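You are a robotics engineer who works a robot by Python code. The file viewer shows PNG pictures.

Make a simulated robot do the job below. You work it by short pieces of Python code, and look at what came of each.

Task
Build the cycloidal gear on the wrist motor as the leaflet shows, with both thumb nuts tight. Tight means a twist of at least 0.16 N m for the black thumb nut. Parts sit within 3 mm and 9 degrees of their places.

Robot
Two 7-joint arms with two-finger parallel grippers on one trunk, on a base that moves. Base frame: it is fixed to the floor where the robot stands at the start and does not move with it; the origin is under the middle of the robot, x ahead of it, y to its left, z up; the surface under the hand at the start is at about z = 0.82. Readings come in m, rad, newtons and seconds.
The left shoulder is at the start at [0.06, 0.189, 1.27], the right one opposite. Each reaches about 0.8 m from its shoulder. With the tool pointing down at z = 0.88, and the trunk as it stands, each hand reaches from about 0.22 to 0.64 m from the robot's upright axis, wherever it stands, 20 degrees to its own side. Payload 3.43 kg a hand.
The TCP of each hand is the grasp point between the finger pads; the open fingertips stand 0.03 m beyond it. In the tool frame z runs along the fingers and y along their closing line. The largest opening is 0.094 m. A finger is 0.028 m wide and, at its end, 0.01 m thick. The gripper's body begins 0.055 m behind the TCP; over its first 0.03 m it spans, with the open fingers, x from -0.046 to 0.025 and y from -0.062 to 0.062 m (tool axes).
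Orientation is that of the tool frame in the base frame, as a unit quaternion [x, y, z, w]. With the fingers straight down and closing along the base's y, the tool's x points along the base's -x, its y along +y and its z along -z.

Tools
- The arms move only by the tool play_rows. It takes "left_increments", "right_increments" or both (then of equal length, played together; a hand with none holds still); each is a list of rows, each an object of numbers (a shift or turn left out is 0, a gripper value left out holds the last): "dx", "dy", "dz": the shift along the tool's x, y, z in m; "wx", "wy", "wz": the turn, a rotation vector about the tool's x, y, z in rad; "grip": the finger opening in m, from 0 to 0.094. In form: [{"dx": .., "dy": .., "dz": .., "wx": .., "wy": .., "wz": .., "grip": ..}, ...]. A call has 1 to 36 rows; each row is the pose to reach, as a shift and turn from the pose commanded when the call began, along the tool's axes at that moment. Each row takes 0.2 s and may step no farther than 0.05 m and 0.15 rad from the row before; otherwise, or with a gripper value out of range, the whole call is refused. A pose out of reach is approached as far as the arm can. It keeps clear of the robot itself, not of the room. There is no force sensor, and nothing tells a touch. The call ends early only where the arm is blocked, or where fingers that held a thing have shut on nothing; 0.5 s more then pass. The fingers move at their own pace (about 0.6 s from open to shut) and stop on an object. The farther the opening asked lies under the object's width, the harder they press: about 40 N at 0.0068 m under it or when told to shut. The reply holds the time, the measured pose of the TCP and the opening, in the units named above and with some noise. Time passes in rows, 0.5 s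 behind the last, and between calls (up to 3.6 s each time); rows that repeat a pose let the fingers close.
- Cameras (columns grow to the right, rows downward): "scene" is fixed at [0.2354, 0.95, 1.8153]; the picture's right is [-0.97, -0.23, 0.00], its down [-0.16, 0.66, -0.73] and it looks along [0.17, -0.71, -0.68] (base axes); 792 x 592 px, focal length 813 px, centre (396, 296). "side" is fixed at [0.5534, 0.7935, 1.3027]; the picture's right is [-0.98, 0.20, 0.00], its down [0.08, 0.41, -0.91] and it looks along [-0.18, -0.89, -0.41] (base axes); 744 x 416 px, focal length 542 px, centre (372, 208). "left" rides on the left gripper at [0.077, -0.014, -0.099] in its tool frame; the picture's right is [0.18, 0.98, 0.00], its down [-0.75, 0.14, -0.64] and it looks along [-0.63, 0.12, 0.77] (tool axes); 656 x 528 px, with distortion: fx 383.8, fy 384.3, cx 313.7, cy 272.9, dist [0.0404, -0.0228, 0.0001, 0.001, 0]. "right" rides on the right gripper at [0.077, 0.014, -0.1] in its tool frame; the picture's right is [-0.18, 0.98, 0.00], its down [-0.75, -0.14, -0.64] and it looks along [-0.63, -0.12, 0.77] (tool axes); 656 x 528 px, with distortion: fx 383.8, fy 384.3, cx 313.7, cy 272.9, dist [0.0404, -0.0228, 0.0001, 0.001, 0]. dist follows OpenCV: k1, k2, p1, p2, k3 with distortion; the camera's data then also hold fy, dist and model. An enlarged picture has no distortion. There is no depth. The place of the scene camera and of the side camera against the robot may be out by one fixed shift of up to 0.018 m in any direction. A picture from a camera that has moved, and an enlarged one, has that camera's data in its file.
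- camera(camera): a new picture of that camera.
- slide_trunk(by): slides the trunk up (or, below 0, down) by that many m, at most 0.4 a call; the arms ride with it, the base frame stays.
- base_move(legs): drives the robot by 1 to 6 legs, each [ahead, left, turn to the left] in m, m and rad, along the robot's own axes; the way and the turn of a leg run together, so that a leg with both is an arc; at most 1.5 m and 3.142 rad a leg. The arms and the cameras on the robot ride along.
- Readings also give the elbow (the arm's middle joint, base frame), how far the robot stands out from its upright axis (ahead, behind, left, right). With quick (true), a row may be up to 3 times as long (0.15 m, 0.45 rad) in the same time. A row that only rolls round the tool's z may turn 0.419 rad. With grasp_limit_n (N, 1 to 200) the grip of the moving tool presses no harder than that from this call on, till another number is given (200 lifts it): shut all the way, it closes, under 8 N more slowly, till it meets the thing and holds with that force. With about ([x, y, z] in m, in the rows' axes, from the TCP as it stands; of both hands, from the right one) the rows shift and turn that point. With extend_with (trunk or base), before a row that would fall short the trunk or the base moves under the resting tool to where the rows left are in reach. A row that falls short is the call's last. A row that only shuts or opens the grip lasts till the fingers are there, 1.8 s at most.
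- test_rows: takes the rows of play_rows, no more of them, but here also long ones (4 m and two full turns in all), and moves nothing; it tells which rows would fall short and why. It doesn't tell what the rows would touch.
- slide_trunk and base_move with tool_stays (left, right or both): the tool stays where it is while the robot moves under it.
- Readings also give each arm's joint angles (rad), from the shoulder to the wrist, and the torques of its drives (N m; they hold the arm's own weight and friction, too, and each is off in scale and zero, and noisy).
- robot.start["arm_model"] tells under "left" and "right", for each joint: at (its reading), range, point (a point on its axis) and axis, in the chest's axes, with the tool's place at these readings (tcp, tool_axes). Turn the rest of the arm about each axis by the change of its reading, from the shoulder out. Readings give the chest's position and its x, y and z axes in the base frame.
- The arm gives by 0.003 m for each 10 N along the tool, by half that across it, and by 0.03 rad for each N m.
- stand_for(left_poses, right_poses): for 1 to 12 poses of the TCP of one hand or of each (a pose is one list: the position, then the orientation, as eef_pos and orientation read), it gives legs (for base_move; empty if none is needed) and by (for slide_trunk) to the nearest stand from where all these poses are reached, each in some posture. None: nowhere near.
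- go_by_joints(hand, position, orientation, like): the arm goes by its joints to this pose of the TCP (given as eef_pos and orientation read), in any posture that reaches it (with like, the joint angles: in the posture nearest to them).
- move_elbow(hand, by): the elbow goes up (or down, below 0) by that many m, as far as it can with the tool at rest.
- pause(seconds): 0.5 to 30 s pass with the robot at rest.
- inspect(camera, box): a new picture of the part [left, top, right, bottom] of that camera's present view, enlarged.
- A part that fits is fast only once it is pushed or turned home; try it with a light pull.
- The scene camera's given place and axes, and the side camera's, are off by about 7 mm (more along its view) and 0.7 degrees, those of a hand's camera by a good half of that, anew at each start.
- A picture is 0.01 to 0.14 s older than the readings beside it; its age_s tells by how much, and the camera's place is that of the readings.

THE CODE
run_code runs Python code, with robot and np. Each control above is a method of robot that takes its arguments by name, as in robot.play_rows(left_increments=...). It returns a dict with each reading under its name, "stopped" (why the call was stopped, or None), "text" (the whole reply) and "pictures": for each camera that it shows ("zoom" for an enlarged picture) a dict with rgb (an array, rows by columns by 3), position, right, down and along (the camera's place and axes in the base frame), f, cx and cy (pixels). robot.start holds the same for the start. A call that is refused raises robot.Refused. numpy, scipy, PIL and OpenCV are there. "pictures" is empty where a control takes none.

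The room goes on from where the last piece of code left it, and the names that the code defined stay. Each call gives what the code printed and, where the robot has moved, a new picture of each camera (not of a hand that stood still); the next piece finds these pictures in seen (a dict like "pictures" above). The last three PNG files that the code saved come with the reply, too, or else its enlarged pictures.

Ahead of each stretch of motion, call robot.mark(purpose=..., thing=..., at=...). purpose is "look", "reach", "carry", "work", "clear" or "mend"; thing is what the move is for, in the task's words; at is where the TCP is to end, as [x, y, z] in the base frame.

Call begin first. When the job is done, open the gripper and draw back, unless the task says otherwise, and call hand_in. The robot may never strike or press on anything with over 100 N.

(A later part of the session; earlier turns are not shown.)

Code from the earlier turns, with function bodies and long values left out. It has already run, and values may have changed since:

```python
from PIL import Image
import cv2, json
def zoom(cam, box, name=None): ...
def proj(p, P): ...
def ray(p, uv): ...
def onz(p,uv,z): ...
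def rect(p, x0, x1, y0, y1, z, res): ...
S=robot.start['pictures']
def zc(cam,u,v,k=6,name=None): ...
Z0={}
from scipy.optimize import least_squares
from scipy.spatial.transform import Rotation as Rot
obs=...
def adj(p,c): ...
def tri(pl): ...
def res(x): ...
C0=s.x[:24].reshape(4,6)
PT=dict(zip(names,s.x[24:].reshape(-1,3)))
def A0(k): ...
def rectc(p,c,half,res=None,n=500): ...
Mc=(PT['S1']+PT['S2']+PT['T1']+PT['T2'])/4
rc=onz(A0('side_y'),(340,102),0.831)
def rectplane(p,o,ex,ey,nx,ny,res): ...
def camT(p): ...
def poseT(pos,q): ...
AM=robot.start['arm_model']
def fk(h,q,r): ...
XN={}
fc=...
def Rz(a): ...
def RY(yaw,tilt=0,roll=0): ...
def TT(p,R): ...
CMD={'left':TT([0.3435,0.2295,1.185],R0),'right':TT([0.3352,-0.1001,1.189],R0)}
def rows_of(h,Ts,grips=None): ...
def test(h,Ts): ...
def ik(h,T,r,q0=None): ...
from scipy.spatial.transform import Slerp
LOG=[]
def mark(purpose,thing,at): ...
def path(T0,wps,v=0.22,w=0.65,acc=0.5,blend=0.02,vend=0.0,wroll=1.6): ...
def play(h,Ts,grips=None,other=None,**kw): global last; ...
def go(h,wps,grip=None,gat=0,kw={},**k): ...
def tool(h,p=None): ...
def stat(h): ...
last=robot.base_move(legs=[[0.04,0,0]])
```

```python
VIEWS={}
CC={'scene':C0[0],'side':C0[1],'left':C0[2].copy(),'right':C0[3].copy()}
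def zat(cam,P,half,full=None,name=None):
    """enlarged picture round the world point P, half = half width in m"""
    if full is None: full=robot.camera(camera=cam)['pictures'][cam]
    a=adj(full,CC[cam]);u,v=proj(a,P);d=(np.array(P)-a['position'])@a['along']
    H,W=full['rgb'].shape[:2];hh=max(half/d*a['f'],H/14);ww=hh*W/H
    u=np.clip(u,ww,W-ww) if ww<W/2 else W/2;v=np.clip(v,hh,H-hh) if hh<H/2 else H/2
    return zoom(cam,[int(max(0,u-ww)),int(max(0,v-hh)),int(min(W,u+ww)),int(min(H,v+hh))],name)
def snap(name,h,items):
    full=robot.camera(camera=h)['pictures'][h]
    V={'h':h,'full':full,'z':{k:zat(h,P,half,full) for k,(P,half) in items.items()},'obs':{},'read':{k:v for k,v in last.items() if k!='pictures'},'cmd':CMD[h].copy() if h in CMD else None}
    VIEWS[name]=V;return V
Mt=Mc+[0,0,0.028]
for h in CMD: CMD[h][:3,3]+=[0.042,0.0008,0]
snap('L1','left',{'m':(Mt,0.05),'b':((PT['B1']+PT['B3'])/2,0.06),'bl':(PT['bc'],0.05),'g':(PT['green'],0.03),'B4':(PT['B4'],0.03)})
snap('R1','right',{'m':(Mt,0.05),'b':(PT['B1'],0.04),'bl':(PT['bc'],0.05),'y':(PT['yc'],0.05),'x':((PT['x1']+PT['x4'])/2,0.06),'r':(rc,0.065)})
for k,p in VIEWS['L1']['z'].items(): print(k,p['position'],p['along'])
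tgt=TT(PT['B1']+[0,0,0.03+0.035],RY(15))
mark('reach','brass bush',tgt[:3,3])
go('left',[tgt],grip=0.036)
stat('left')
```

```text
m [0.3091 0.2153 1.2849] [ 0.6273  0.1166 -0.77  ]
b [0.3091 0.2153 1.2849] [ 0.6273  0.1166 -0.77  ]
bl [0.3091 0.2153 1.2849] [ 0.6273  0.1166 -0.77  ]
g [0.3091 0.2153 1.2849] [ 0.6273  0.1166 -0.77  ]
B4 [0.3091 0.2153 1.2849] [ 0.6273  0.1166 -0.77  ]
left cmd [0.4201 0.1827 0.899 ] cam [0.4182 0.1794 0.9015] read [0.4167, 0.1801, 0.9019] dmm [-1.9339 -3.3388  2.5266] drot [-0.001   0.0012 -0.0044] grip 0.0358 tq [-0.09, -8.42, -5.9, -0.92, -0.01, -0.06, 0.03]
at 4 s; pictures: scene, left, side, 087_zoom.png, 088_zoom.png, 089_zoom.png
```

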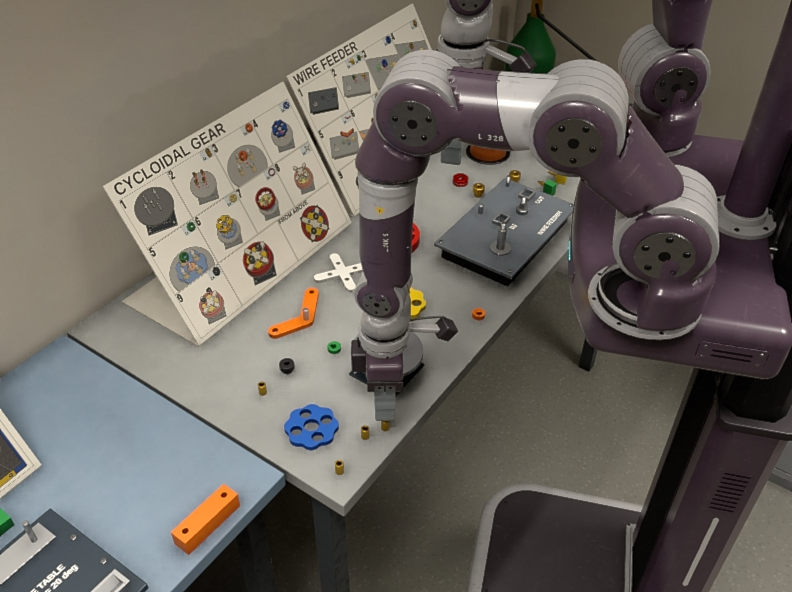

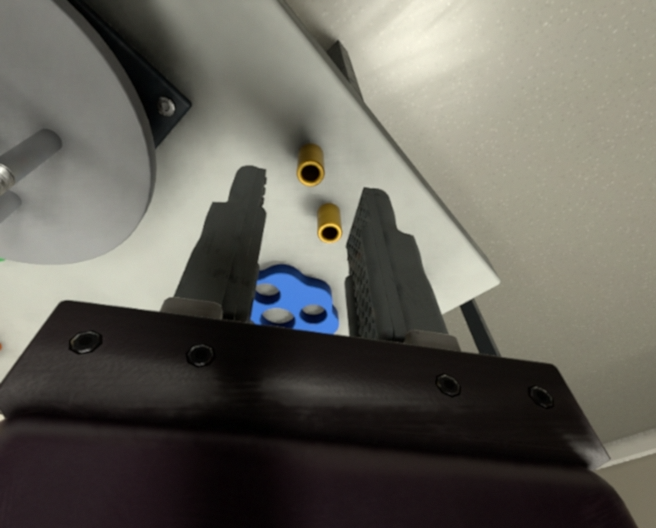

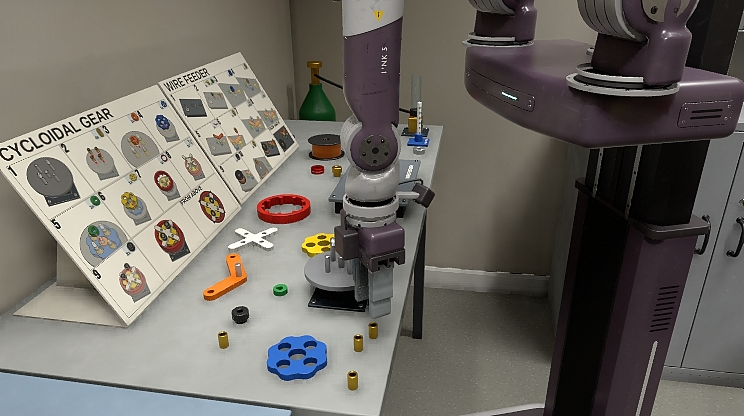

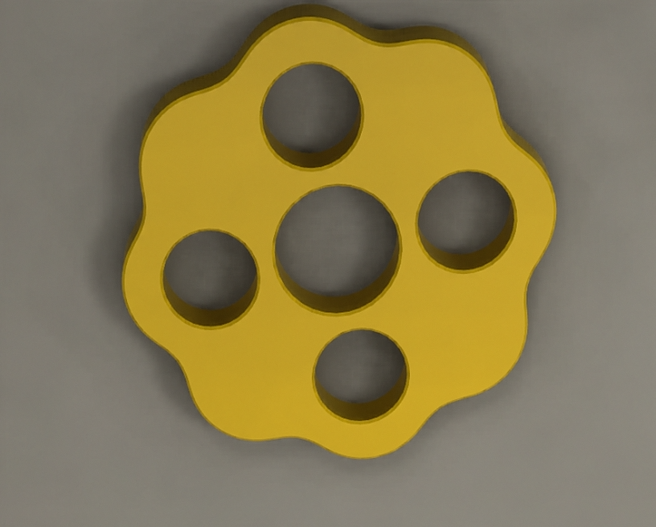

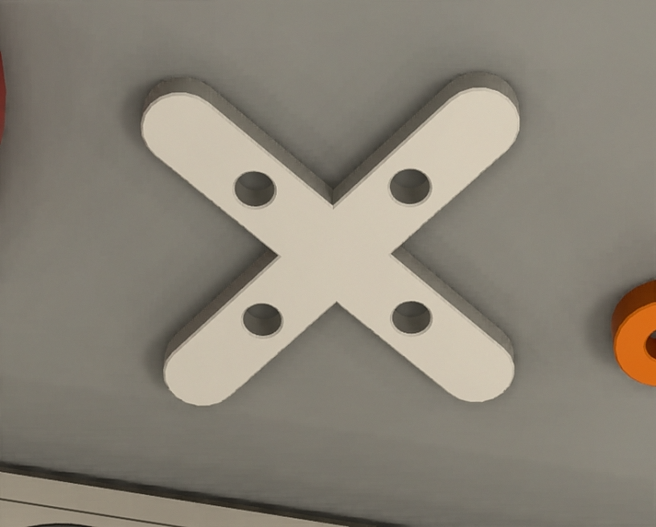

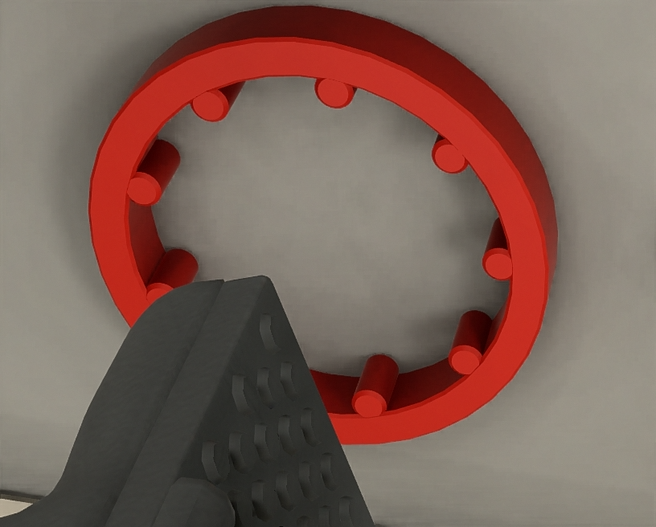

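```python
print(last['text']);print(fk('left',last['left_joint angles'],last))
V=snap('L2','left',{'b':((PT['B1']+PT['B2'])/2,0.04),'bl':(PT['bc'],0.04)})
V['z']['m']=zoom('left',[0,60,230,245])
def show(ps,name='a.png',gain=1,cols=2):
    ims=[p['rgb'] if isinstance(p,dict) else p for p in ps]
    H=max(i.shape[0] for i in ims);W=max(i.shape[1] for i in ims)
    ims=[np.pad(i,((0,H-i.shape[0]),(0,W-i.shape[1]),(0,0))) for i in ims]
    cols=min(cols,len(ims))
    while len(ims)%cols: ims.append(ims[0]*0)
    a=np.vstack([np.hstack(ims[i:i+cols]) for i in range(0,len(ims),cols)])
    Image.fromarray((255*(a/255.)**(1/gain)).astype(np.uint8)).save(name)
show([V['z']['b']],'a.png',1.4)
SV=snap('S2','side',{'f':(PT['B1']+[0,0,0.025],0.045)});CV=snap('C2','scene',{'f':(PT['B1']+[0,0,0.025],0.045)})
show([SV['z']['f']],'b.png');show([CV['z']['f']],'c.png')
```

```text
t: 4.4
left_eef_pos: [0.4167, 0.1801, 0.9019]
left_orientation: [-0.129, 0.992, -0.001, -0.002]
left_gripper_width: 0.0358
left_joint angles: [-0.026, 0.775, 0.623, 1.712, 0.009, 0.035, 0.276]
left_joint torques: [-0.09, -8.42, -5.9, -0.92, -0.01, -0.06, 0.03]
left_elbow: [0.3725, 0.1819, 1.3748]
right_eef_pos: [0.3755, -0.099, 1.1894]
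right_orientation: [-0.001, 1.0, 0.0, -0.001]
right_gripper_width: 0.0939
right_joint angles: [-0.314, 0.038, 0.227, 2.14, 0.0, 0.737, 0.314]
right_joint torques: [0.08, -5.19, -6.46, -3.91, 0.01, -0.06, -0.06]
right_elbow: [0.1785, -0.1637, 1.5737]
left joints allow a turn about the tool's z of: [6.109, -5.585]
trunk travel left (down, up): [-0.842, 0.148]
robot x, y, heading: [0.039, 0.0042, -0.002]
stands out: [0.426, 0.245, 0.256, 0.271]
chest position: [0.0415, -0.0, 1.269]
chest axes: [[1.0, 0.0, -0.0014], [0.0, 1.0, -0.0002], [0.0014, 0.0002, 1.0]]
[[-0.9666 -0.2562 -0.0039  0.4161]
 [-0.2562  0.9666 -0.0001  0.1802]
 [ 0.0038  0.0009 -1.      0.9015]
 [ 0.      0.      0.      1.    ]]
at 4 s; pictures: a.png, b.png, c.png
```

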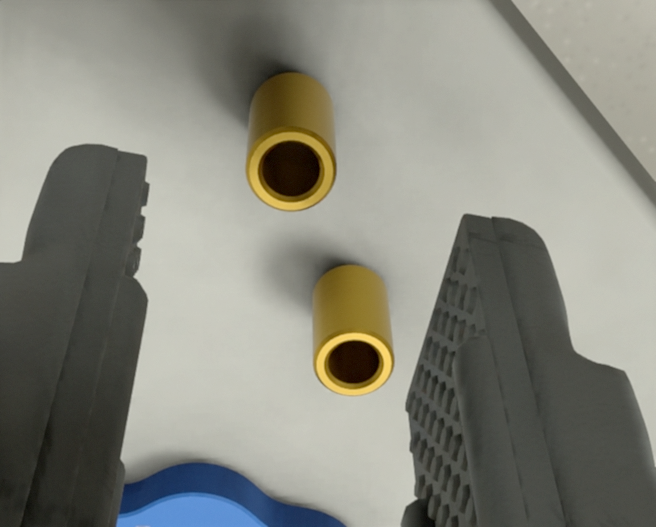

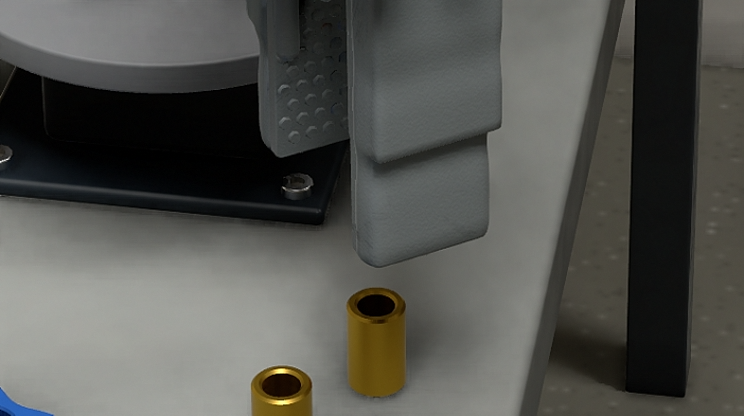

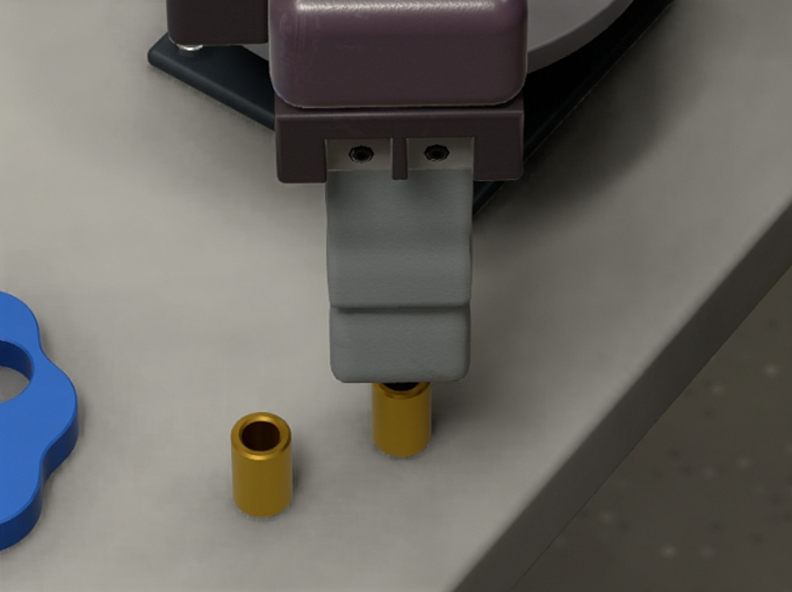

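```python
from scipy import ndimage as ndi
from scipy.optimize import minimize
def withT(p,T):
    q=dict(p);q['position']=T[:3,3].copy();q['right'],q['down'],q['along']=T[:3,:3].T;return q
def sample(p,P,img=None):
    uv=proj(p,P).astype(np.float32);sh=uv.shape[:-1];uv=uv.reshape(-1,sh[-1],2)
    img=p['rgb'].astype(np.float32) if img is None else img
    return cv2.remap(img,uv[...,0]-0.5,uv[...,1]-0.5,cv2.INTER_CUBIC,borderMode=cv2.BORDER_REPLICATE).reshape(sh+(3,))
def findc(p,c,r1,r2,search=0.003,ang=(0,360)):
    img=np.sqrt(p['rgb'].astype(np.float32));th=np.radians(np.linspace(*ang,72,endpoint=False))
    pix=np.linalg.norm(np.array(c)-p['position'])/p['f']
    def score(d,img,rs):
        P=np.array(c)+[d[0],d[1],0]+np.stack([np.cos(th)[:,None]*rs,np.sin(th)[:,None]*rs,0*th[:,None]*rs],-1)
        g=np.linalg.norm(np.diff(sample(p,P,img),axis=1),axis=-1)
        return (np.sqrt(g+0.02).mean(0)**6).sum()
    st=max(0.00025,pix);rs=np.arange(r1,r2+st,st*0.6);ib=cv2.GaussianBlur(img,(0,0),max(0.8,0.6*st/pix))
    g=np.arange(-search,search+1e-9,st);best=max(((score((a,b),ib,rs),a,b) for a in g for b in g))
    ib=cv2.GaussianBlur(img,(0,0),0.8);rs=np.arange(r1,r2+pix,pix*0.5)
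    x0=np.array(best[1:])*1000
    s=minimize(lambda d:-score(d/1000,ib,rs),x0,method='Nelder-Mead',options=dict(xatol=0.005,fatol=1e9,initial_simplex=[x0,x0+[.15,0],x0+[0,.15]]))
    return np.array(c)+[s.x[0]/1000,s.x[1]/1000,0]
def circ(c,r,n=90,R=np.eye(3)):
    th=np.linspace(0,2*np.pi,n);return np.array(c)+np.stack([r*np.cos(th),r*np.sin(th),0*th],-1)@R.T
def draw(p,curves,img=None,col=(255,0,255),dots=True):
    img=np.ascontiguousarray(p['rgb']).copy() if img is None else img
    for cv in curves:
        uv=proj(p,cv)-0.5
        if dots:
            for u,v in np.round(uv).astype(int):
                if 0<=u<img.shape[1] and 0<=v<img.shape[0]: img[v,u]=col
        else: cv2.polylines(img,[np.round(uv*16).astype(np.int32)],False,col,1,cv2.LINE_AA,4)
    return img
def nrm(p,uv): return np.array([(uv[0]-p['cx'])/p['f'],(uv[1]-p['cy'])/p['f'],p['f']])
def vz(vn,k):
    V=VIEWS[vn];p=V['full'] if k=='full' else V['z'][k]
    return withT(p,V['T']) if 'T' in V else adj(p,CC[V['h']])
def addobs(vn,k,n,uv): VIEWS[vn]['obs'][n]=nrm(VIEWS[vn]['z'][k],uv)
RAD={'S':(0.0026,0.0034),'T':(0.0026,0.0034),'B':(0.0044,0.0057),'b':(0.0089,0.0097),'y':(0.0089,0.0097),'x':(0.004,0.0053)}
def auto(vn,k,ns,search=0.003):
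    p=vz(vn,k);cs=[]
    for n in ns:
        r=(0.0117,0.0126) if n in('bc','yc') else RAD[n[0]]
        c=findc(p,PT[n],*r,search=search);addobs(vn,k,n,proj(p,c));cs+=[circ(c,np.mean(r)),circ(c,0.0001)]
        print(vn,n,(c-PT[n])[:2]*1000)
    return draw(p,cs)
st0={k:v for k,v in robot.start.items() if k!='pictures'}
for vn,h in [('C0','scene'),('S0','side'),('L0','left'),('R0','right')]:
    VIEWS[vn]={'h':h,'full':S[h],'z':{k:p for k,p in Z0.items() if k.startswith(h)},'obs':{},'read':st0}
    for n,o in obs.items():
        for k,uv in o.items():
            if k.startswith(h) and not n.endswith('b'): addobs(vn,k,n,uv)
bl=['bc','bA','bB','bC','bD'];pins=['S1','S2','T1','T2']
show([auto('L1','m',pins),auto('L1','b',['B1','B2','B3']),auto('L1','bl',bl),auto('R1','m',pins)],'a.png')
auto('L1','B4',['B4']);auto('R1','b',['B1','B2']);auto('R1','bl',bl);auto('R1','y',['yc','yB','yC','yD']);auto('R1','x',['x1','x2','x3','x4'])
show([auto('L2','b',['B1','B2'],0.005),auto('L2','bl',['bC'],0.005),VIEWS['L2']['z']['m']],'b.png')
```

```text
L1 S1 [-0.7949 -0.5602]
L1 S2 [-0.5215 -0.5441]
L1 T1 [-0.8878 -0.46  ]
L1 T2 [-0.8031 -0.7723]
L1 B1 [-0.7444 -0.1718]
L1 B2 [-0.6776 -0.1877]
L1 B3 [-0.655   0.0884]
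L1 bc [-0.552  -0.2635]
L1 bA [-0.7826 -0.2712]
L1 bB [-0.543  -0.3077]
L1 bC [-0.6283 -0.3091]
L1 bD [-0.7359 -0.203 ]
R1 S1 [-2.0336  0.5365]
R1 S2 [-2.1058  0.3007]
R1 T1 [-2.2213  0.1501]
R1 T2 [-2.311   0.2689]
L1 B4 [-0.0445 -0.6683]
R1 B1 [-1.9703  0.2151]
R1 B2 [-2.0382  0.0746]
R1 bc [-2.5555 -0.2652]
R1 bA [-2.669  -0.2077]
R1 bB [-2.4144 -0.1599]
R1 bC [-2.4504 -0.3173]
R1 bD [-2.6311 -0.2553]
R1 yc [-2.3252  1.2482]
R1 yB [-2.2673  1.0782]
R1 yC [-2.4633  1.3122]
R1 yD [-2.3209  1.3435]
R1 x1 [-2.8839  1.6103]
R1 x2 [-2.8867  1.4677]
R1 x3 [-3.0992  1.8132]
R1 x4 [-2.9732  1.7146]
L2 B1 [ 1.6939 -0.1532]
L2 B2 [2.0369 0.1236]
L2 bC [2.5398 0.1408]
at 4 s; pictures: a.png, b.png
```

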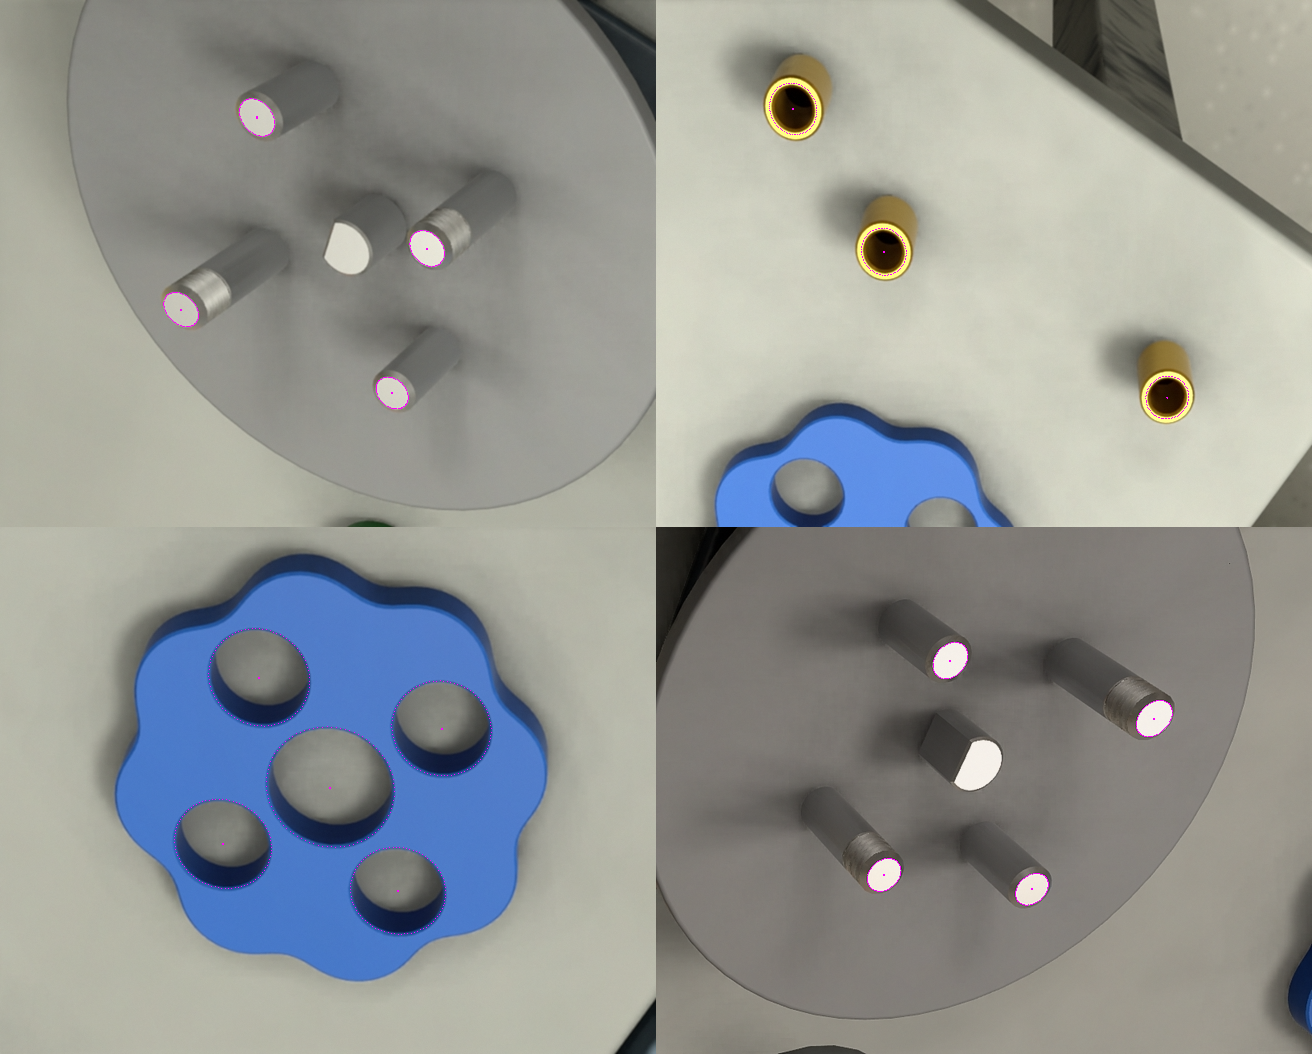

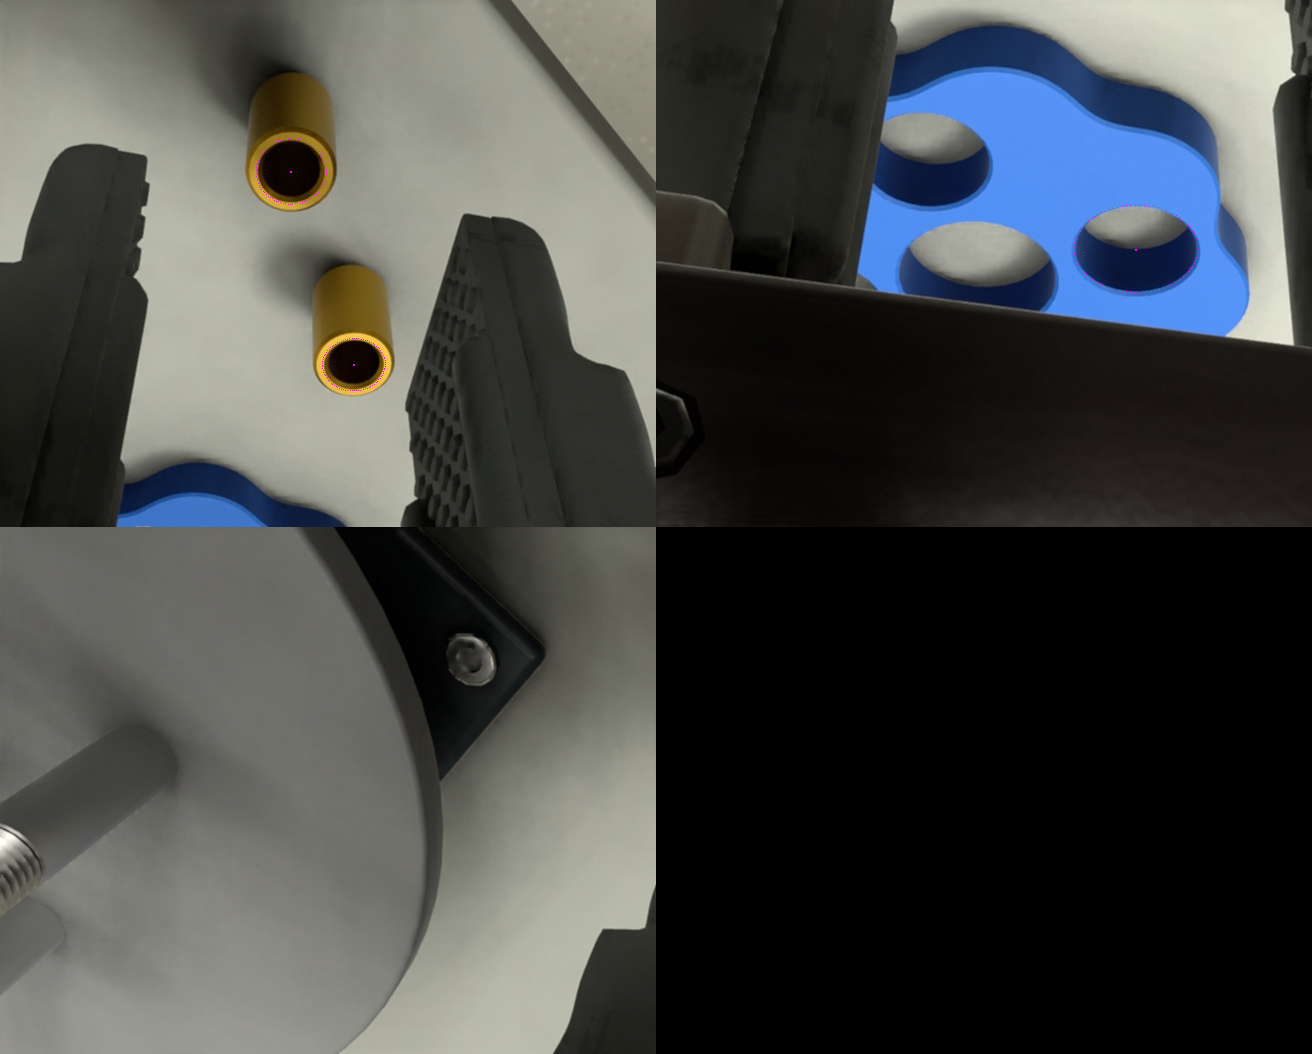

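```python
addobs('L2','b','B1',(290.5,170.5));addobs('L2','b','B2',(353.5,364))
addobs('L2','m','sc1',(469,135));addobs('L0','left_m','sc1',(574,202));addobs('C0','scene_m','sc1',(429,513));addobs('S0','side_m','sc1',(465,373))
PT['sc1']=tri([(A0('left_m'),(574,202)),(A0('scene_m'),(429,513))])
FO=[]
for k,(a,b,sg) in fc.items():
    h=k.split('_')[0];FO+=[(h,1,sg,0.094,nrm(Z0[k],a)),(h,-1,sg,0.094,nrm(Z0[k],b))]
p=VIEWS['L2']['z']['b'];FO+=[('left',1,-1,0.0358,nrm(p,(146,155))),('left',1,1,0.0358,nrm(p,(464,214))),('left',-1,1,0.0358,nrm(p,(406,404)))]
def X6(v): return TT(v[:3],Rot.from_rotvec(v[3:6]).as_matrix())
def d6(A,B):
    return np.r_[A[:3,3]-B[:3,3],Rot.from_matrix(A[:3,:3]@B[:3,:3].T).as_rotvec()]
HE={h:XN[h]@X6(CC[h]) for h in XN}   # true camera in the tool frame
XN0={'left':XN['left'].copy(),'right':XN['right'].copy()}
XN0['left'][:3,3]=[0.077,-0.014,-0.099];XN0['right'][:3,3]=[0.077,0.014,-0.1]
FP=np.array([0.0132,0.0])
LEVEL=[['S1','S2'],['T1','T2'],['B1','B2','B3','B4'],bl+['yc','yB','yC','yD'],['x1','x2','x3','x4'],['green','orange']]
def BA(verbose=True):
    global FP
    vs=[v for v in VIEWS if VIEWS[v]['obs']];ns=sorted({n for v in vs for n in VIEWS[v]['obs']});hs=['left','right']
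    T0={v:VIEWS[v].get('T',camT(adj(VIEWS[v]['full'],CC[VIEWS[v]['h']]))) for v in vs}
    pri={}
    for v in vs:
        V=VIEWS[v];h=V['h']
        pri[v]=(camT(V['full']),)+((poseT(V['read'][h+'_eef_pos'],V['read'][h+'_orientation']),fk(h,V['read'][h+'_joint angles'],V['read'])) if h in hs else ())
    def unpack(x):
        he={h:HE[h]@X6(x[6*i:6*i+6]) for i,h in enumerate(hs)};xn={h:XN[h]@X6(x[12+6*i:18+6*i]) for i,h in enumerate(hs)}
        fp=FP+x[24:26];T={v:T0[v]@X6(x[26+6*i:32+6*i]) for i,v in enumerate(vs)};o=26+6*len(vs)
        return he,xn,fp,T,{n:PT[n]+x[o+3*i:o+3*i+3] for i,n in enumerate(ns)}
    def f(x,lab=None):
        he,xn,fp,T,P=unpack(x);r=[]
        def add(l,a):
            r.append(np.atleast_1d(a))
            if lab is not None: lab.append((l,a))
        for v in vs:
            V=VIEWS[v];h=V['h']
            for n,o in V['obs'].items():
                c=(P[n]-T[v][:3,3])@T[v][:3,:3];add((v,n),(c[:2]/c[2]-o[:2])/np.hypot(0.45/o[2],0.00005/c[2]))
            if h in hs:
                Tt=T[v]@np.linalg.inv(he[h])
                add((v,'cam'),d6(Tt@xn[h],pri[v][0])/([0.001]*3+[0.002]*3));add((v,'tcp'),d6(Tt,pri[v][1])/([0.0008]*3+[0.002]*3));add((v,'fk'),d6(Tt,pri[v][2])/([0.001]*3+[0.002]*3))
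            else: add((v,'cam'),d6(T[v],pri[v][0])/([0.012]*3+[0.009]*3))
        for h in hs:
            add((h,'he'),d6(he[h],xn[h])/([0.003]*3+[0.005]*3));add((h,'xn'),d6(xn[h],XN0[h])/([0.0005]*3+[0.003]*3))
        for h,sx,sy,g,o in FO:
            c=(np.array([sx*fp[0],sy*(g/2+fp[1]),0.03])-he[h][:3,3])@he[h][:3,:3];add((h,'fing',sx,sy),(c[:2]/c[2]-o[:2])*c[2]/0.0003)
        for L in LEVEL:
            z=np.array([P[n][2] for n in L if n in P]);add(('lev',L[0]),(z-z.mean())/0.00005)
        add('sq',(P['S1']+P['S2']-P['T1']-P['T2'])[:2]/0.00003);a=(P['S2']-P['S1']);b=(P['T1']-P['T2']);add('sq2',np.array([a[0]-b[1],a[1]+b[0]])/0.00003)
        return np.concatenate(r)
    s=least_squares(f,np.zeros(26+6*len(vs)+3*len(ns)),x_scale=0.001,loss='soft_l1',f_scale=2,max_nfev=25)
    lab=[];f(s.x,lab);he,xn,fp,T,P=unpack(s.x)
    HE.update(he);XN.update(xn);FP=fp;PT.update(P)
    for v in vs: VIEWS[v]['T']=T[v]
    for h in hs:
        D=np.linalg.inv(XN[h])@HE[h];CC[h]=np.r_[D[:3,3],Rot.from_matrix(D[:3,:3]).as_rotvec()]
    for v,h in(('C0','scene'),('S0','side')):
        D=np.linalg.inv(camT(VIEWS[v]['full']))@T[v];CC[h]=np.r_[D[:3,3],Rot.from_matrix(D[:3,:3]).as_rotvec()]
    print('rms',np.sqrt(np.mean(s.fun**2)),'FP',FP)
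    for l,a in lab:
        if np.abs(a).max()>2.2: print(l,a)
    if verbose:
        for h in hs: print(h,HE[h][:3,3],CC[h])
BA()
for n in PT: print(n,PT[n])
def toolv(v): return VIEWS[v]['T']@np.linalg.inv(HE[VIEWS[v]['h']])
T=toolv('L2');print(T,(PT['B1']-T[:3,3])@T[:3,:3])
```

```text
rms 0.6613805218153878 FP [0.0136 0.0005]
('C0', 'T1') [0.1682 3.6367]
('C0', 'orange') [ 0.3473 -3.2171]
('S0', 'sc1') [-1.2557 -2.284 ]
('L0', 'S2') [0.2435 4.1637]
('right', 'fing', -1, 1) [-0.1333 -2.3413]
left [ 0.0773 -0.0129 -0.1025] [ 0.0016  0.0021 -0.0026 -0.0002  0.004  -0.0075]
right [ 0.0805  0.0115 -0.1059] [-0.0029  0.0016 -0.0063 -0.0004 -0.004  -0.0031]
S1 [0.4206 0.0542 0.8966]
S2 [0.4655 0.0737 0.8966]
T1 [0.4334 0.0864 0.9086]
T2 [0.4528 0.0415 0.9086]
B1 [0.4169 0.1805 0.8392]
B2 [0.4421 0.2036 0.8392]
B3 [0.4617 0.2734 0.8392]
B4 [0.6222 0.1578 0.8392]
bc [0.5251 0.2079 0.8283]
bA [0.5407 0.1891 0.8282]
bB [0.5063 0.1923 0.8282]
bC [0.5096 0.2268 0.8282]
bD [0.544  0.2236 0.8282]
yc [ 0.4536 -0.0963  0.8282]
yB [ 0.4527 -0.0718  0.8282]
yC [ 0.4781 -0.0954  0.8282]
yD [ 0.4545 -0.1207  0.8282]
x1 [ 0.561  -0.1655  0.8263]
x2 [ 0.5666 -0.1314  0.8263]
x3 [ 0.5952 -0.1711  0.8263]
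x4 [ 0.6008 -0.137   0.8263]
lev [ 0.6174 -0.0803  0.8282]
nut [0.6001 0.1031 0.8367]
green [0.5397 0.0385 0.8278]
orange [ 0.3186 -0.099   0.8278]
S2b [0.4685 0.0751 0.8628]
T1b [0.4362 0.0879 0.8628]
S1b [0.4232 0.0565 0.863 ]
sc1 [0.4224 0.112  0.8266]
[[-0.9669 -0.2551 -0.0038  0.4169]
 [-0.2551  0.9669 -0.0008  0.1801]
 [ 0.0039  0.0002 -1.      0.9017]
 [ 0.      0.      0.      1.    ]] [-0.0003  0.0003  0.0625]
at 4 s; pictures: none, as the robot has not moved
```

```python
CMD['left']=toolv('L2')
Mc=np.mean([PT[n] for n in pins],0);Mc[2]=0.8686
def grip(h,g,**kw): return play(h,[CMD[h]],[g],**kw)
tg=TT(PT['B1']+[0,0,0.020],RY(15))
mark('reach','brass bush',tg[:3,3])
Ts=path(CMD['left'],[tg],v=0.1)
play('left',Ts+[tg],[None]*len(Ts)+[0.0],grasp_limit_n=25)
stat('left')
V=snap('L3','left',{'b':(PT['B1']-[0,0,0.008],0.022)})
show([V['z']['b']],'a.png',1.4)
```

```text
left cmd [0.4169 0.1805 0.8592] cam [0.4167 0.1791 0.8583] read [0.4179, 0.1819, 0.8576] dmm [-0.2023 -1.3206 -0.9586] drot [0.0008 0.0022 0.005 ] grip 0.0118 tq [-0.22, -8.49, -5.46, -0.98, -0.05, -0.09, 0.04]
at 7 s; pictures: scene, left, side, a.png
```

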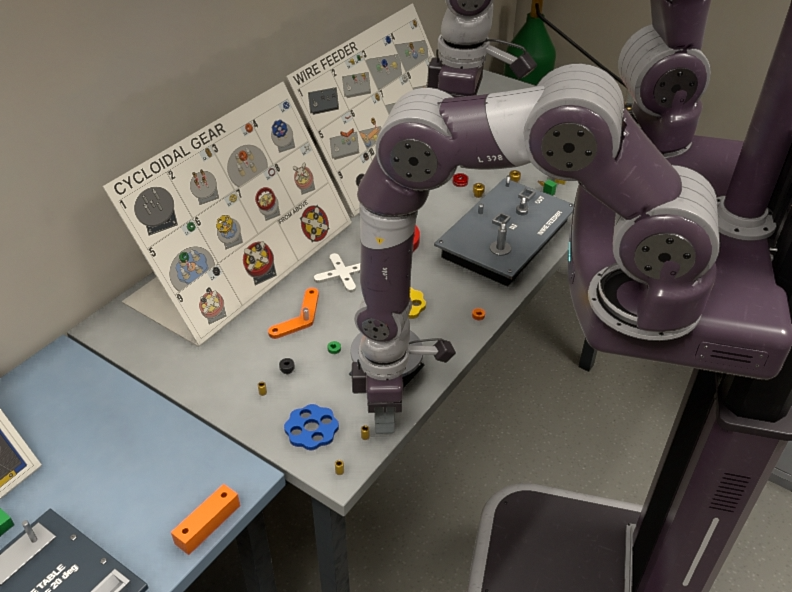

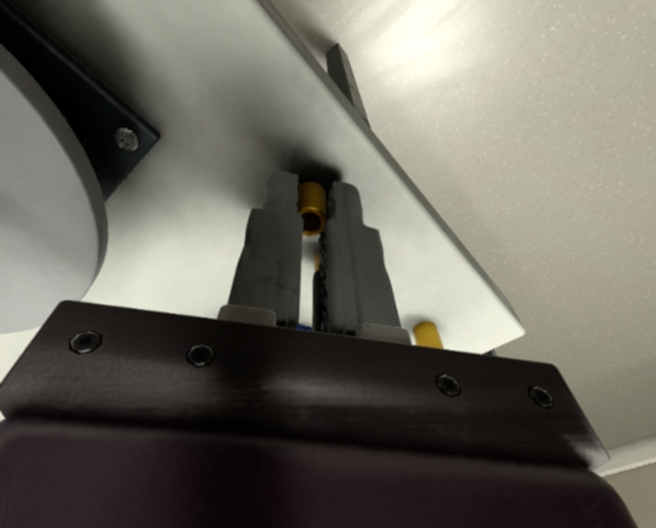

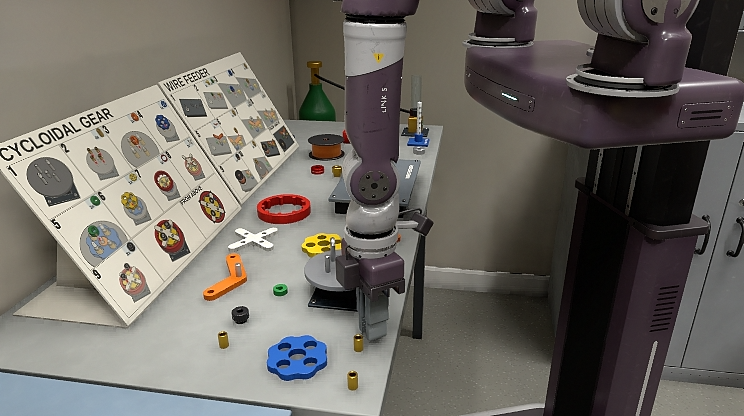

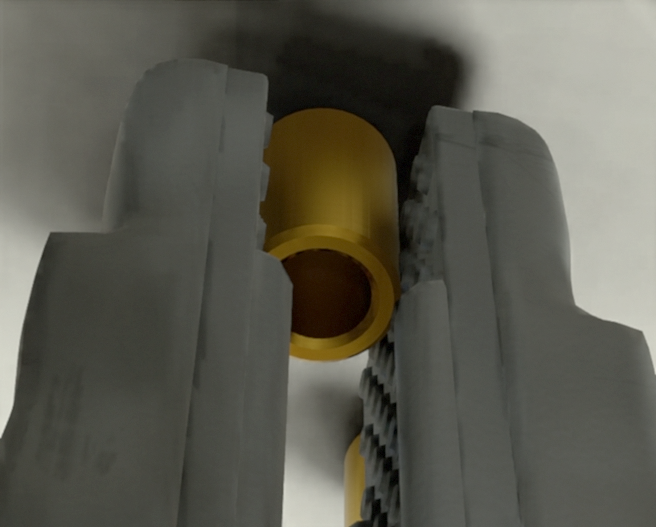

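```python
def up(T,dz): 
    T=T.copy();T[2,3]+=dz;return T
def atz(T,z):
    T=T.copy();T[2,3]=z;return T
tg=TT(PT['S1']+[0,0,0.039+0.018],RY(15))
mark('carry','brass bush',tg[:3,3])
go('left',[atz(CMD['left'],0.968),atz(tg,0.968),tg],blend=0.04)
stat('left')
T=CMD['left']
V=snap('L4','left',{'b':(T[:3,3]-[0,0,0.04],0.022),'m':(Mc+[0,0,0.028],0.04)})
SV=snap('S4','side',{'f':(PT['S1']+[0,0,0.005],0.045)})
show([V['z']['b'],V['z']['m']],'a.png',1.4);show([SV['z']['f']],'b.png')
```

```text
left cmd [0.4206 0.0542 0.9536] cam [0.4219 0.054  0.953 ] read [0.4221, 0.0558, 0.9532] dmm [ 1.2973 -0.2405 -0.6085] drot [0.0033 0.0005 0.0035] grip 0.0118 tq [0.06, -8.42, -6.49, -1.67, 0.03, -0.15, -0.03]
at 9 s; pictures: scene, left, side, a.png, b.png
```

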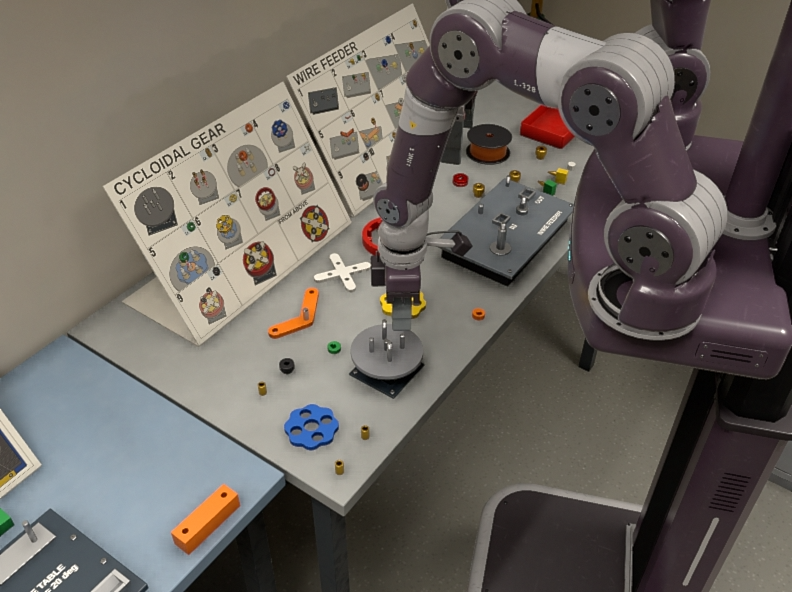

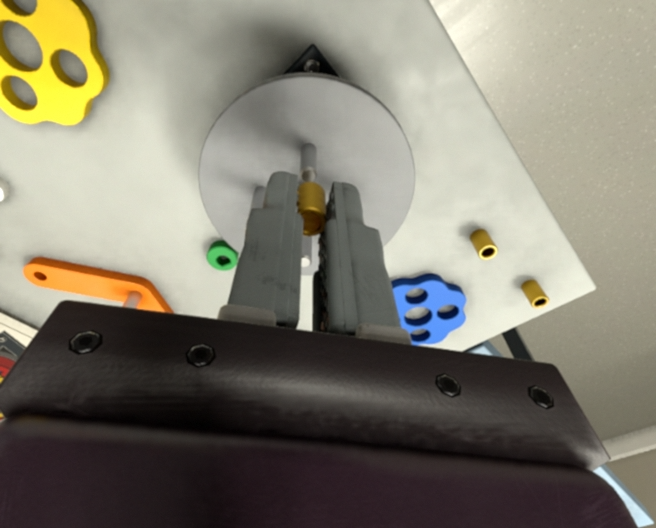

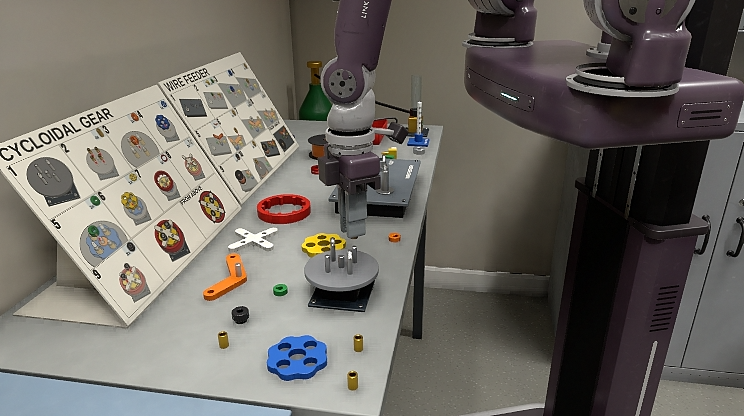

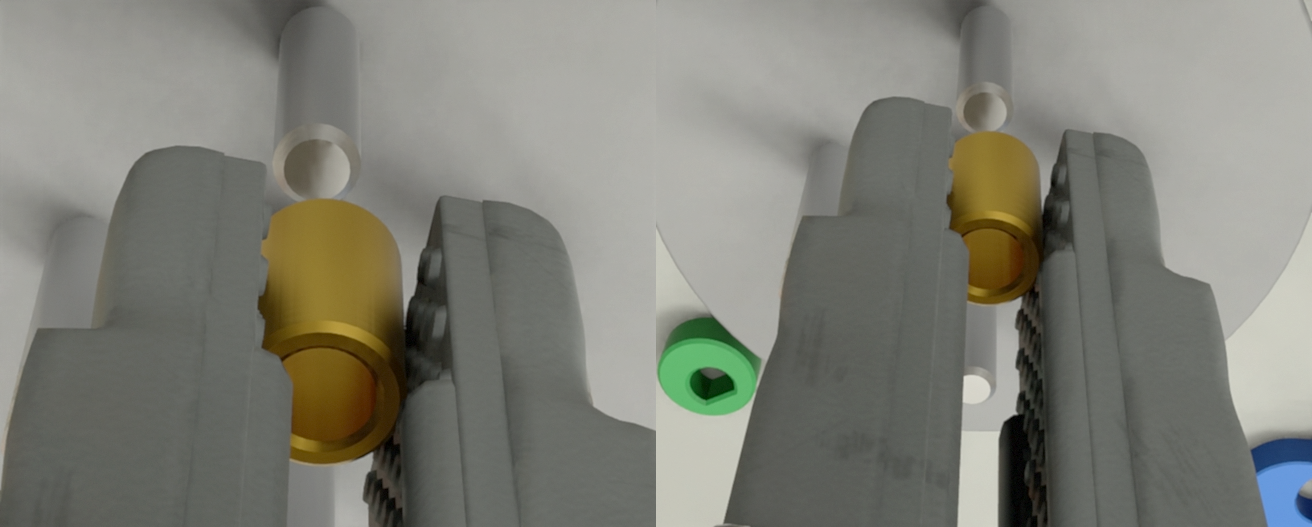

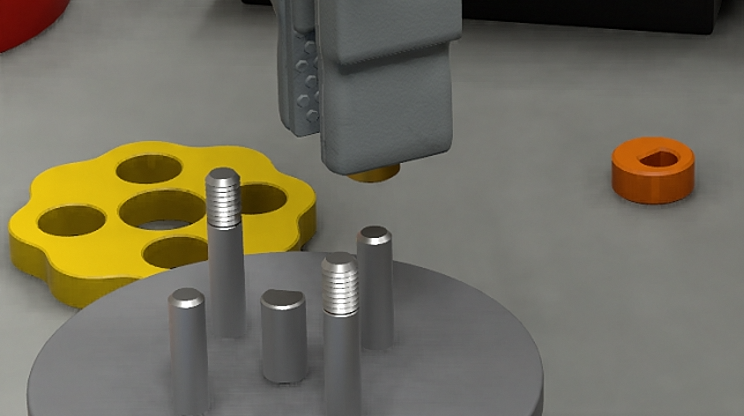

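```python
def more(vn,items):
    V=VIEWS[vn]
    for k,(P,half) in items.items(): V['z'][k]=zat(V['h'],P,half,V['full'])
more('L4',{'B':((PT['B2']+PT['B3'])/2,0.04),'bl':(PT['bc'],0.04),'y':(PT['yB'],0.035),'lev':(PT['lev'],0.02)})
RAD['l']=(0.0048,0.0058)
addobs('L4','b','S1',(317.5,168.5))
ims=[auto('L4','B',['B2','B3'],0.004),auto('L4','bl',['bB','bC','bc'],0.004),auto('L4','y',['yB','yC'],0.004),auto('L4','lev',['lev'],0.004)]
BA()
def cyl(c0,r,h,ch=0.0006,R=np.eye(3)):
    a=R[:,2];return [circ(c0+a*ch,r,R=R),circ(c0+a*(h-ch),r,R=R),circ(c0+a*h,r-ch,R=R)]
T=toolv('L4');print(T,d6(T,CMD['left']))
p=vz('L4','b')
top=onz(p,(325,396),T[2,3]-0.0195);print(top,(top-T[:3,3])@T[:3,:3],top-PT['S1'])
cs=cyl(top-[0,0,0.019],0.006,0.019)+cyl(PT['S1']-[0,0,0.028],0.004,0.028,0.001)
show(ims,'b.png')
show([draw(p,cs),draw(vz('S4','f'),cs)],'a.png',1.3)
```

```text
L4 B2 [ 0.6521 -1.0349]
L4 B3 [ 0.8066 -0.8124]
L4 bB [ 0.5651 -1.3964]
L4 bC [ 0.6204 -1.3764]
L4 bc [ 0.5778 -1.4354]
L4 yB [-0.1328 -0.958 ]
L4 yC [-0.2071 -0.9649]
L4 lev [ 0.4836 -1.3475]
rms 0.6728659077334778 FP [0.0136 0.0006]
('C0', 'T1') [0.0599 3.4925]
('C0', 'orange') [ 0.3253 -3.3241]
('S0', 'sc1') [-1.3201 -2.2636]
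('L0', 'S2') [0.3492 4.1128]
('right', 'fing', -1, 1) [-0.199  -2.2746]
left [ 0.0773 -0.013  -0.1027] [ 0.0018  0.0022 -0.0028  0.0003  0.0043 -0.008 ]
right [ 0.0807  0.0115 -0.106 ] [-0.0028  0.0016 -0.0065 -0.0007 -0.0041 -0.0035]
[[-0.9644 -0.2643 -0.001   0.4218]
 [-0.2643  0.9644  0.002   0.0553]
 [ 0.0004  0.0022 -1.      0.9532]
 [ 0.      0.      0.      1.    ]] [ 0.0012  0.0011 -0.0004  0.002   0.001   0.0057]
[0.4208 0.0554 0.9337] [0.0009 0.0003 0.0195] [0.0002 0.0012 0.0369]
at 9 s; pictures: b.png, a.png
```

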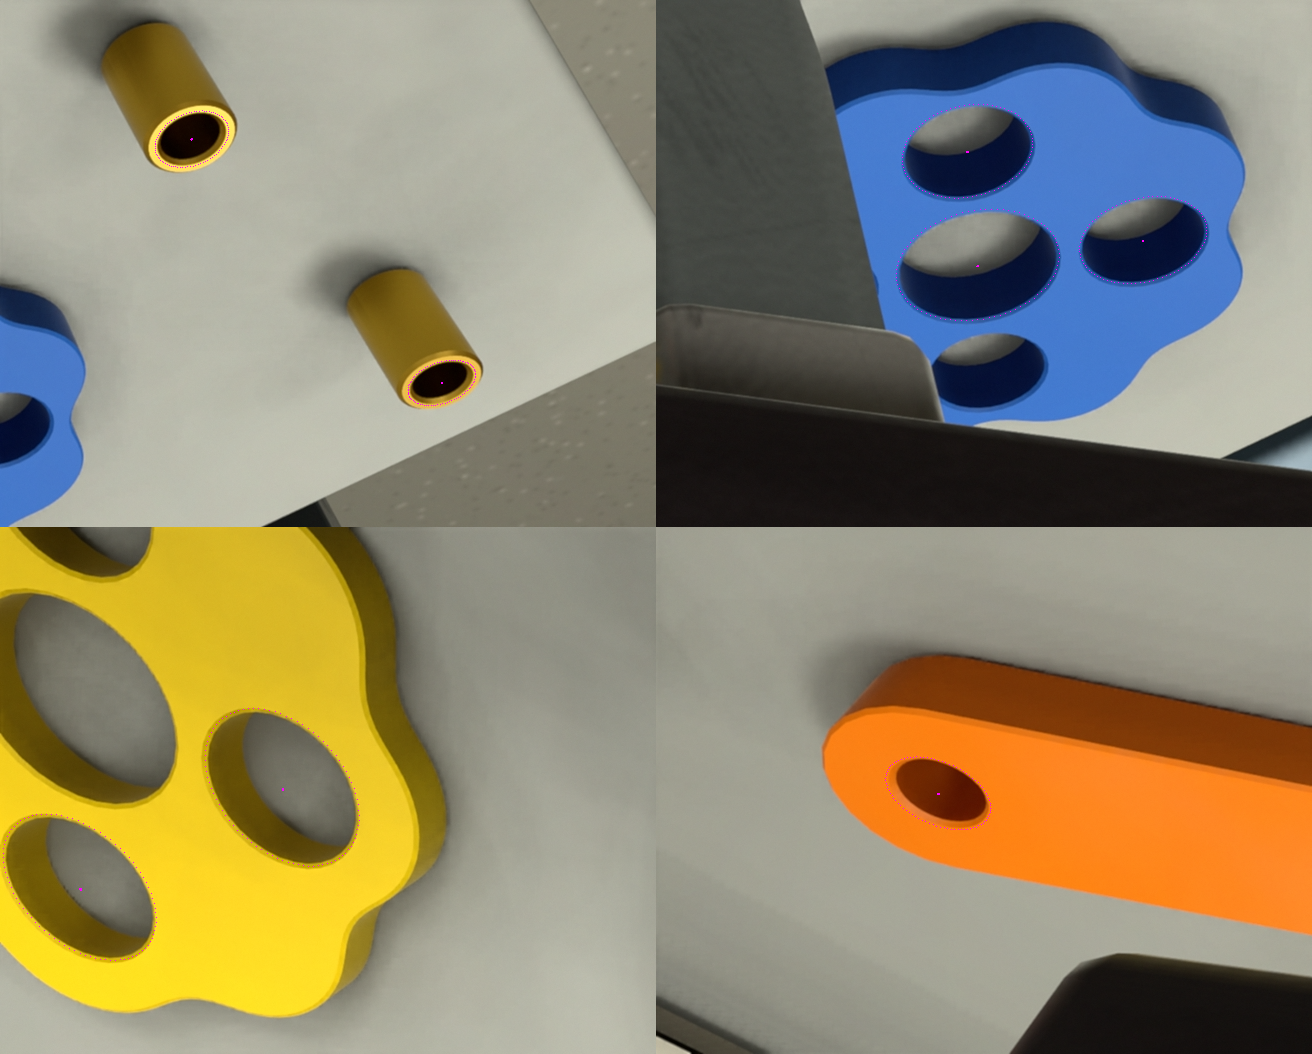

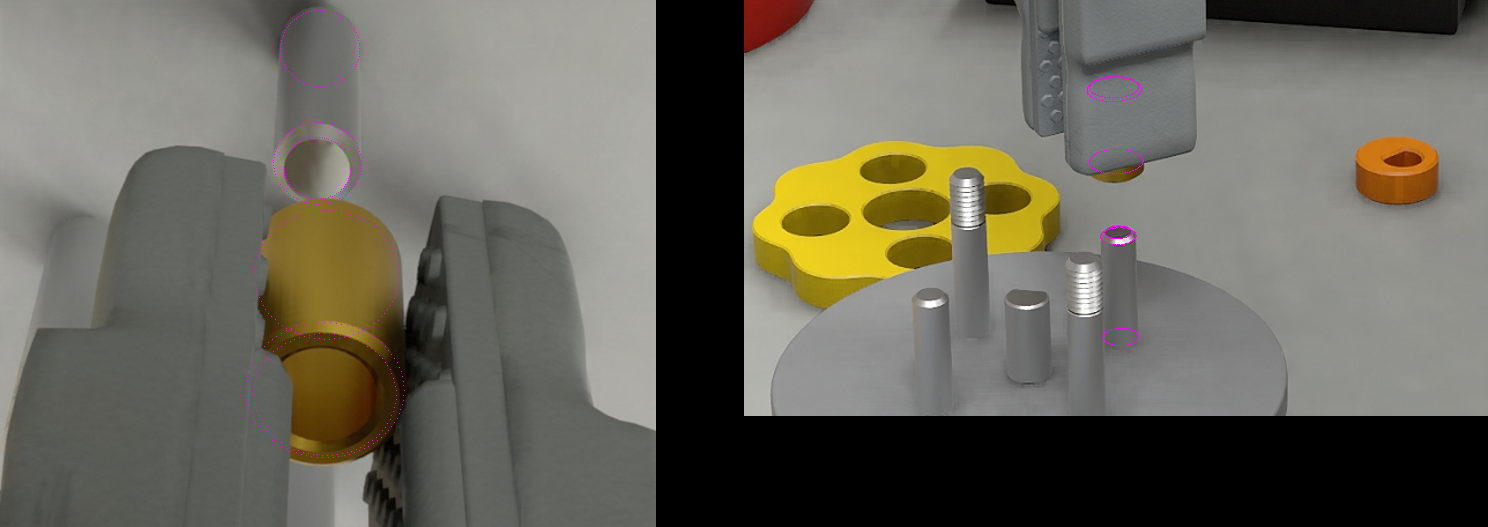

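```python
def sh(T,d):
    T=T.copy();T[:3,3]+=d;return T
a=sh(CMD['left'],[-0.0001,-0.0012,-0.012]);b=up(a,-0.0345)
mark('carry','brass bush',b[:3,3])
go('left',[a,b],v=0.04,blend=0.004)
stat('left')
V=snap('L5','left',{'b':(b[:3,3]-[0,0,0.04],0.022),'B':(PT['B2'],0.03)})
SV=snap('S5','side',{'f':(PT['S1']+[0,0,-0.01],0.045)})
def intool(vn,k): return withT(VIEWS[vn]['z'][k],HE[VIEWS[vn]['h']])
Rup=np.diag([-1.,1,-1])
show([draw(intool('L5','b'),cyl(np.array([0.0009,0.0003,0.0385]),0.006,0.019,R=Rup)),draw(vz('S5','f'),cyl(PT['S1']-[0,0,0.028],0.006,0.019))],'a.png',1.3)
```

```text
left cmd [0.4205 0.053  0.9071] cam [0.4203 0.0534 0.9081] read [0.4215, 0.0545, 0.9087] dmm [-0.2656  0.3959  1.0472] drot [ 0.001  -0.0008  0.0057] grip 0.0118 tq [0.08, -6.96, -5.2, -1.29, -0.29, -0.24, 0.24]
at 11 s; pictures: scene, left, side, a.png
```

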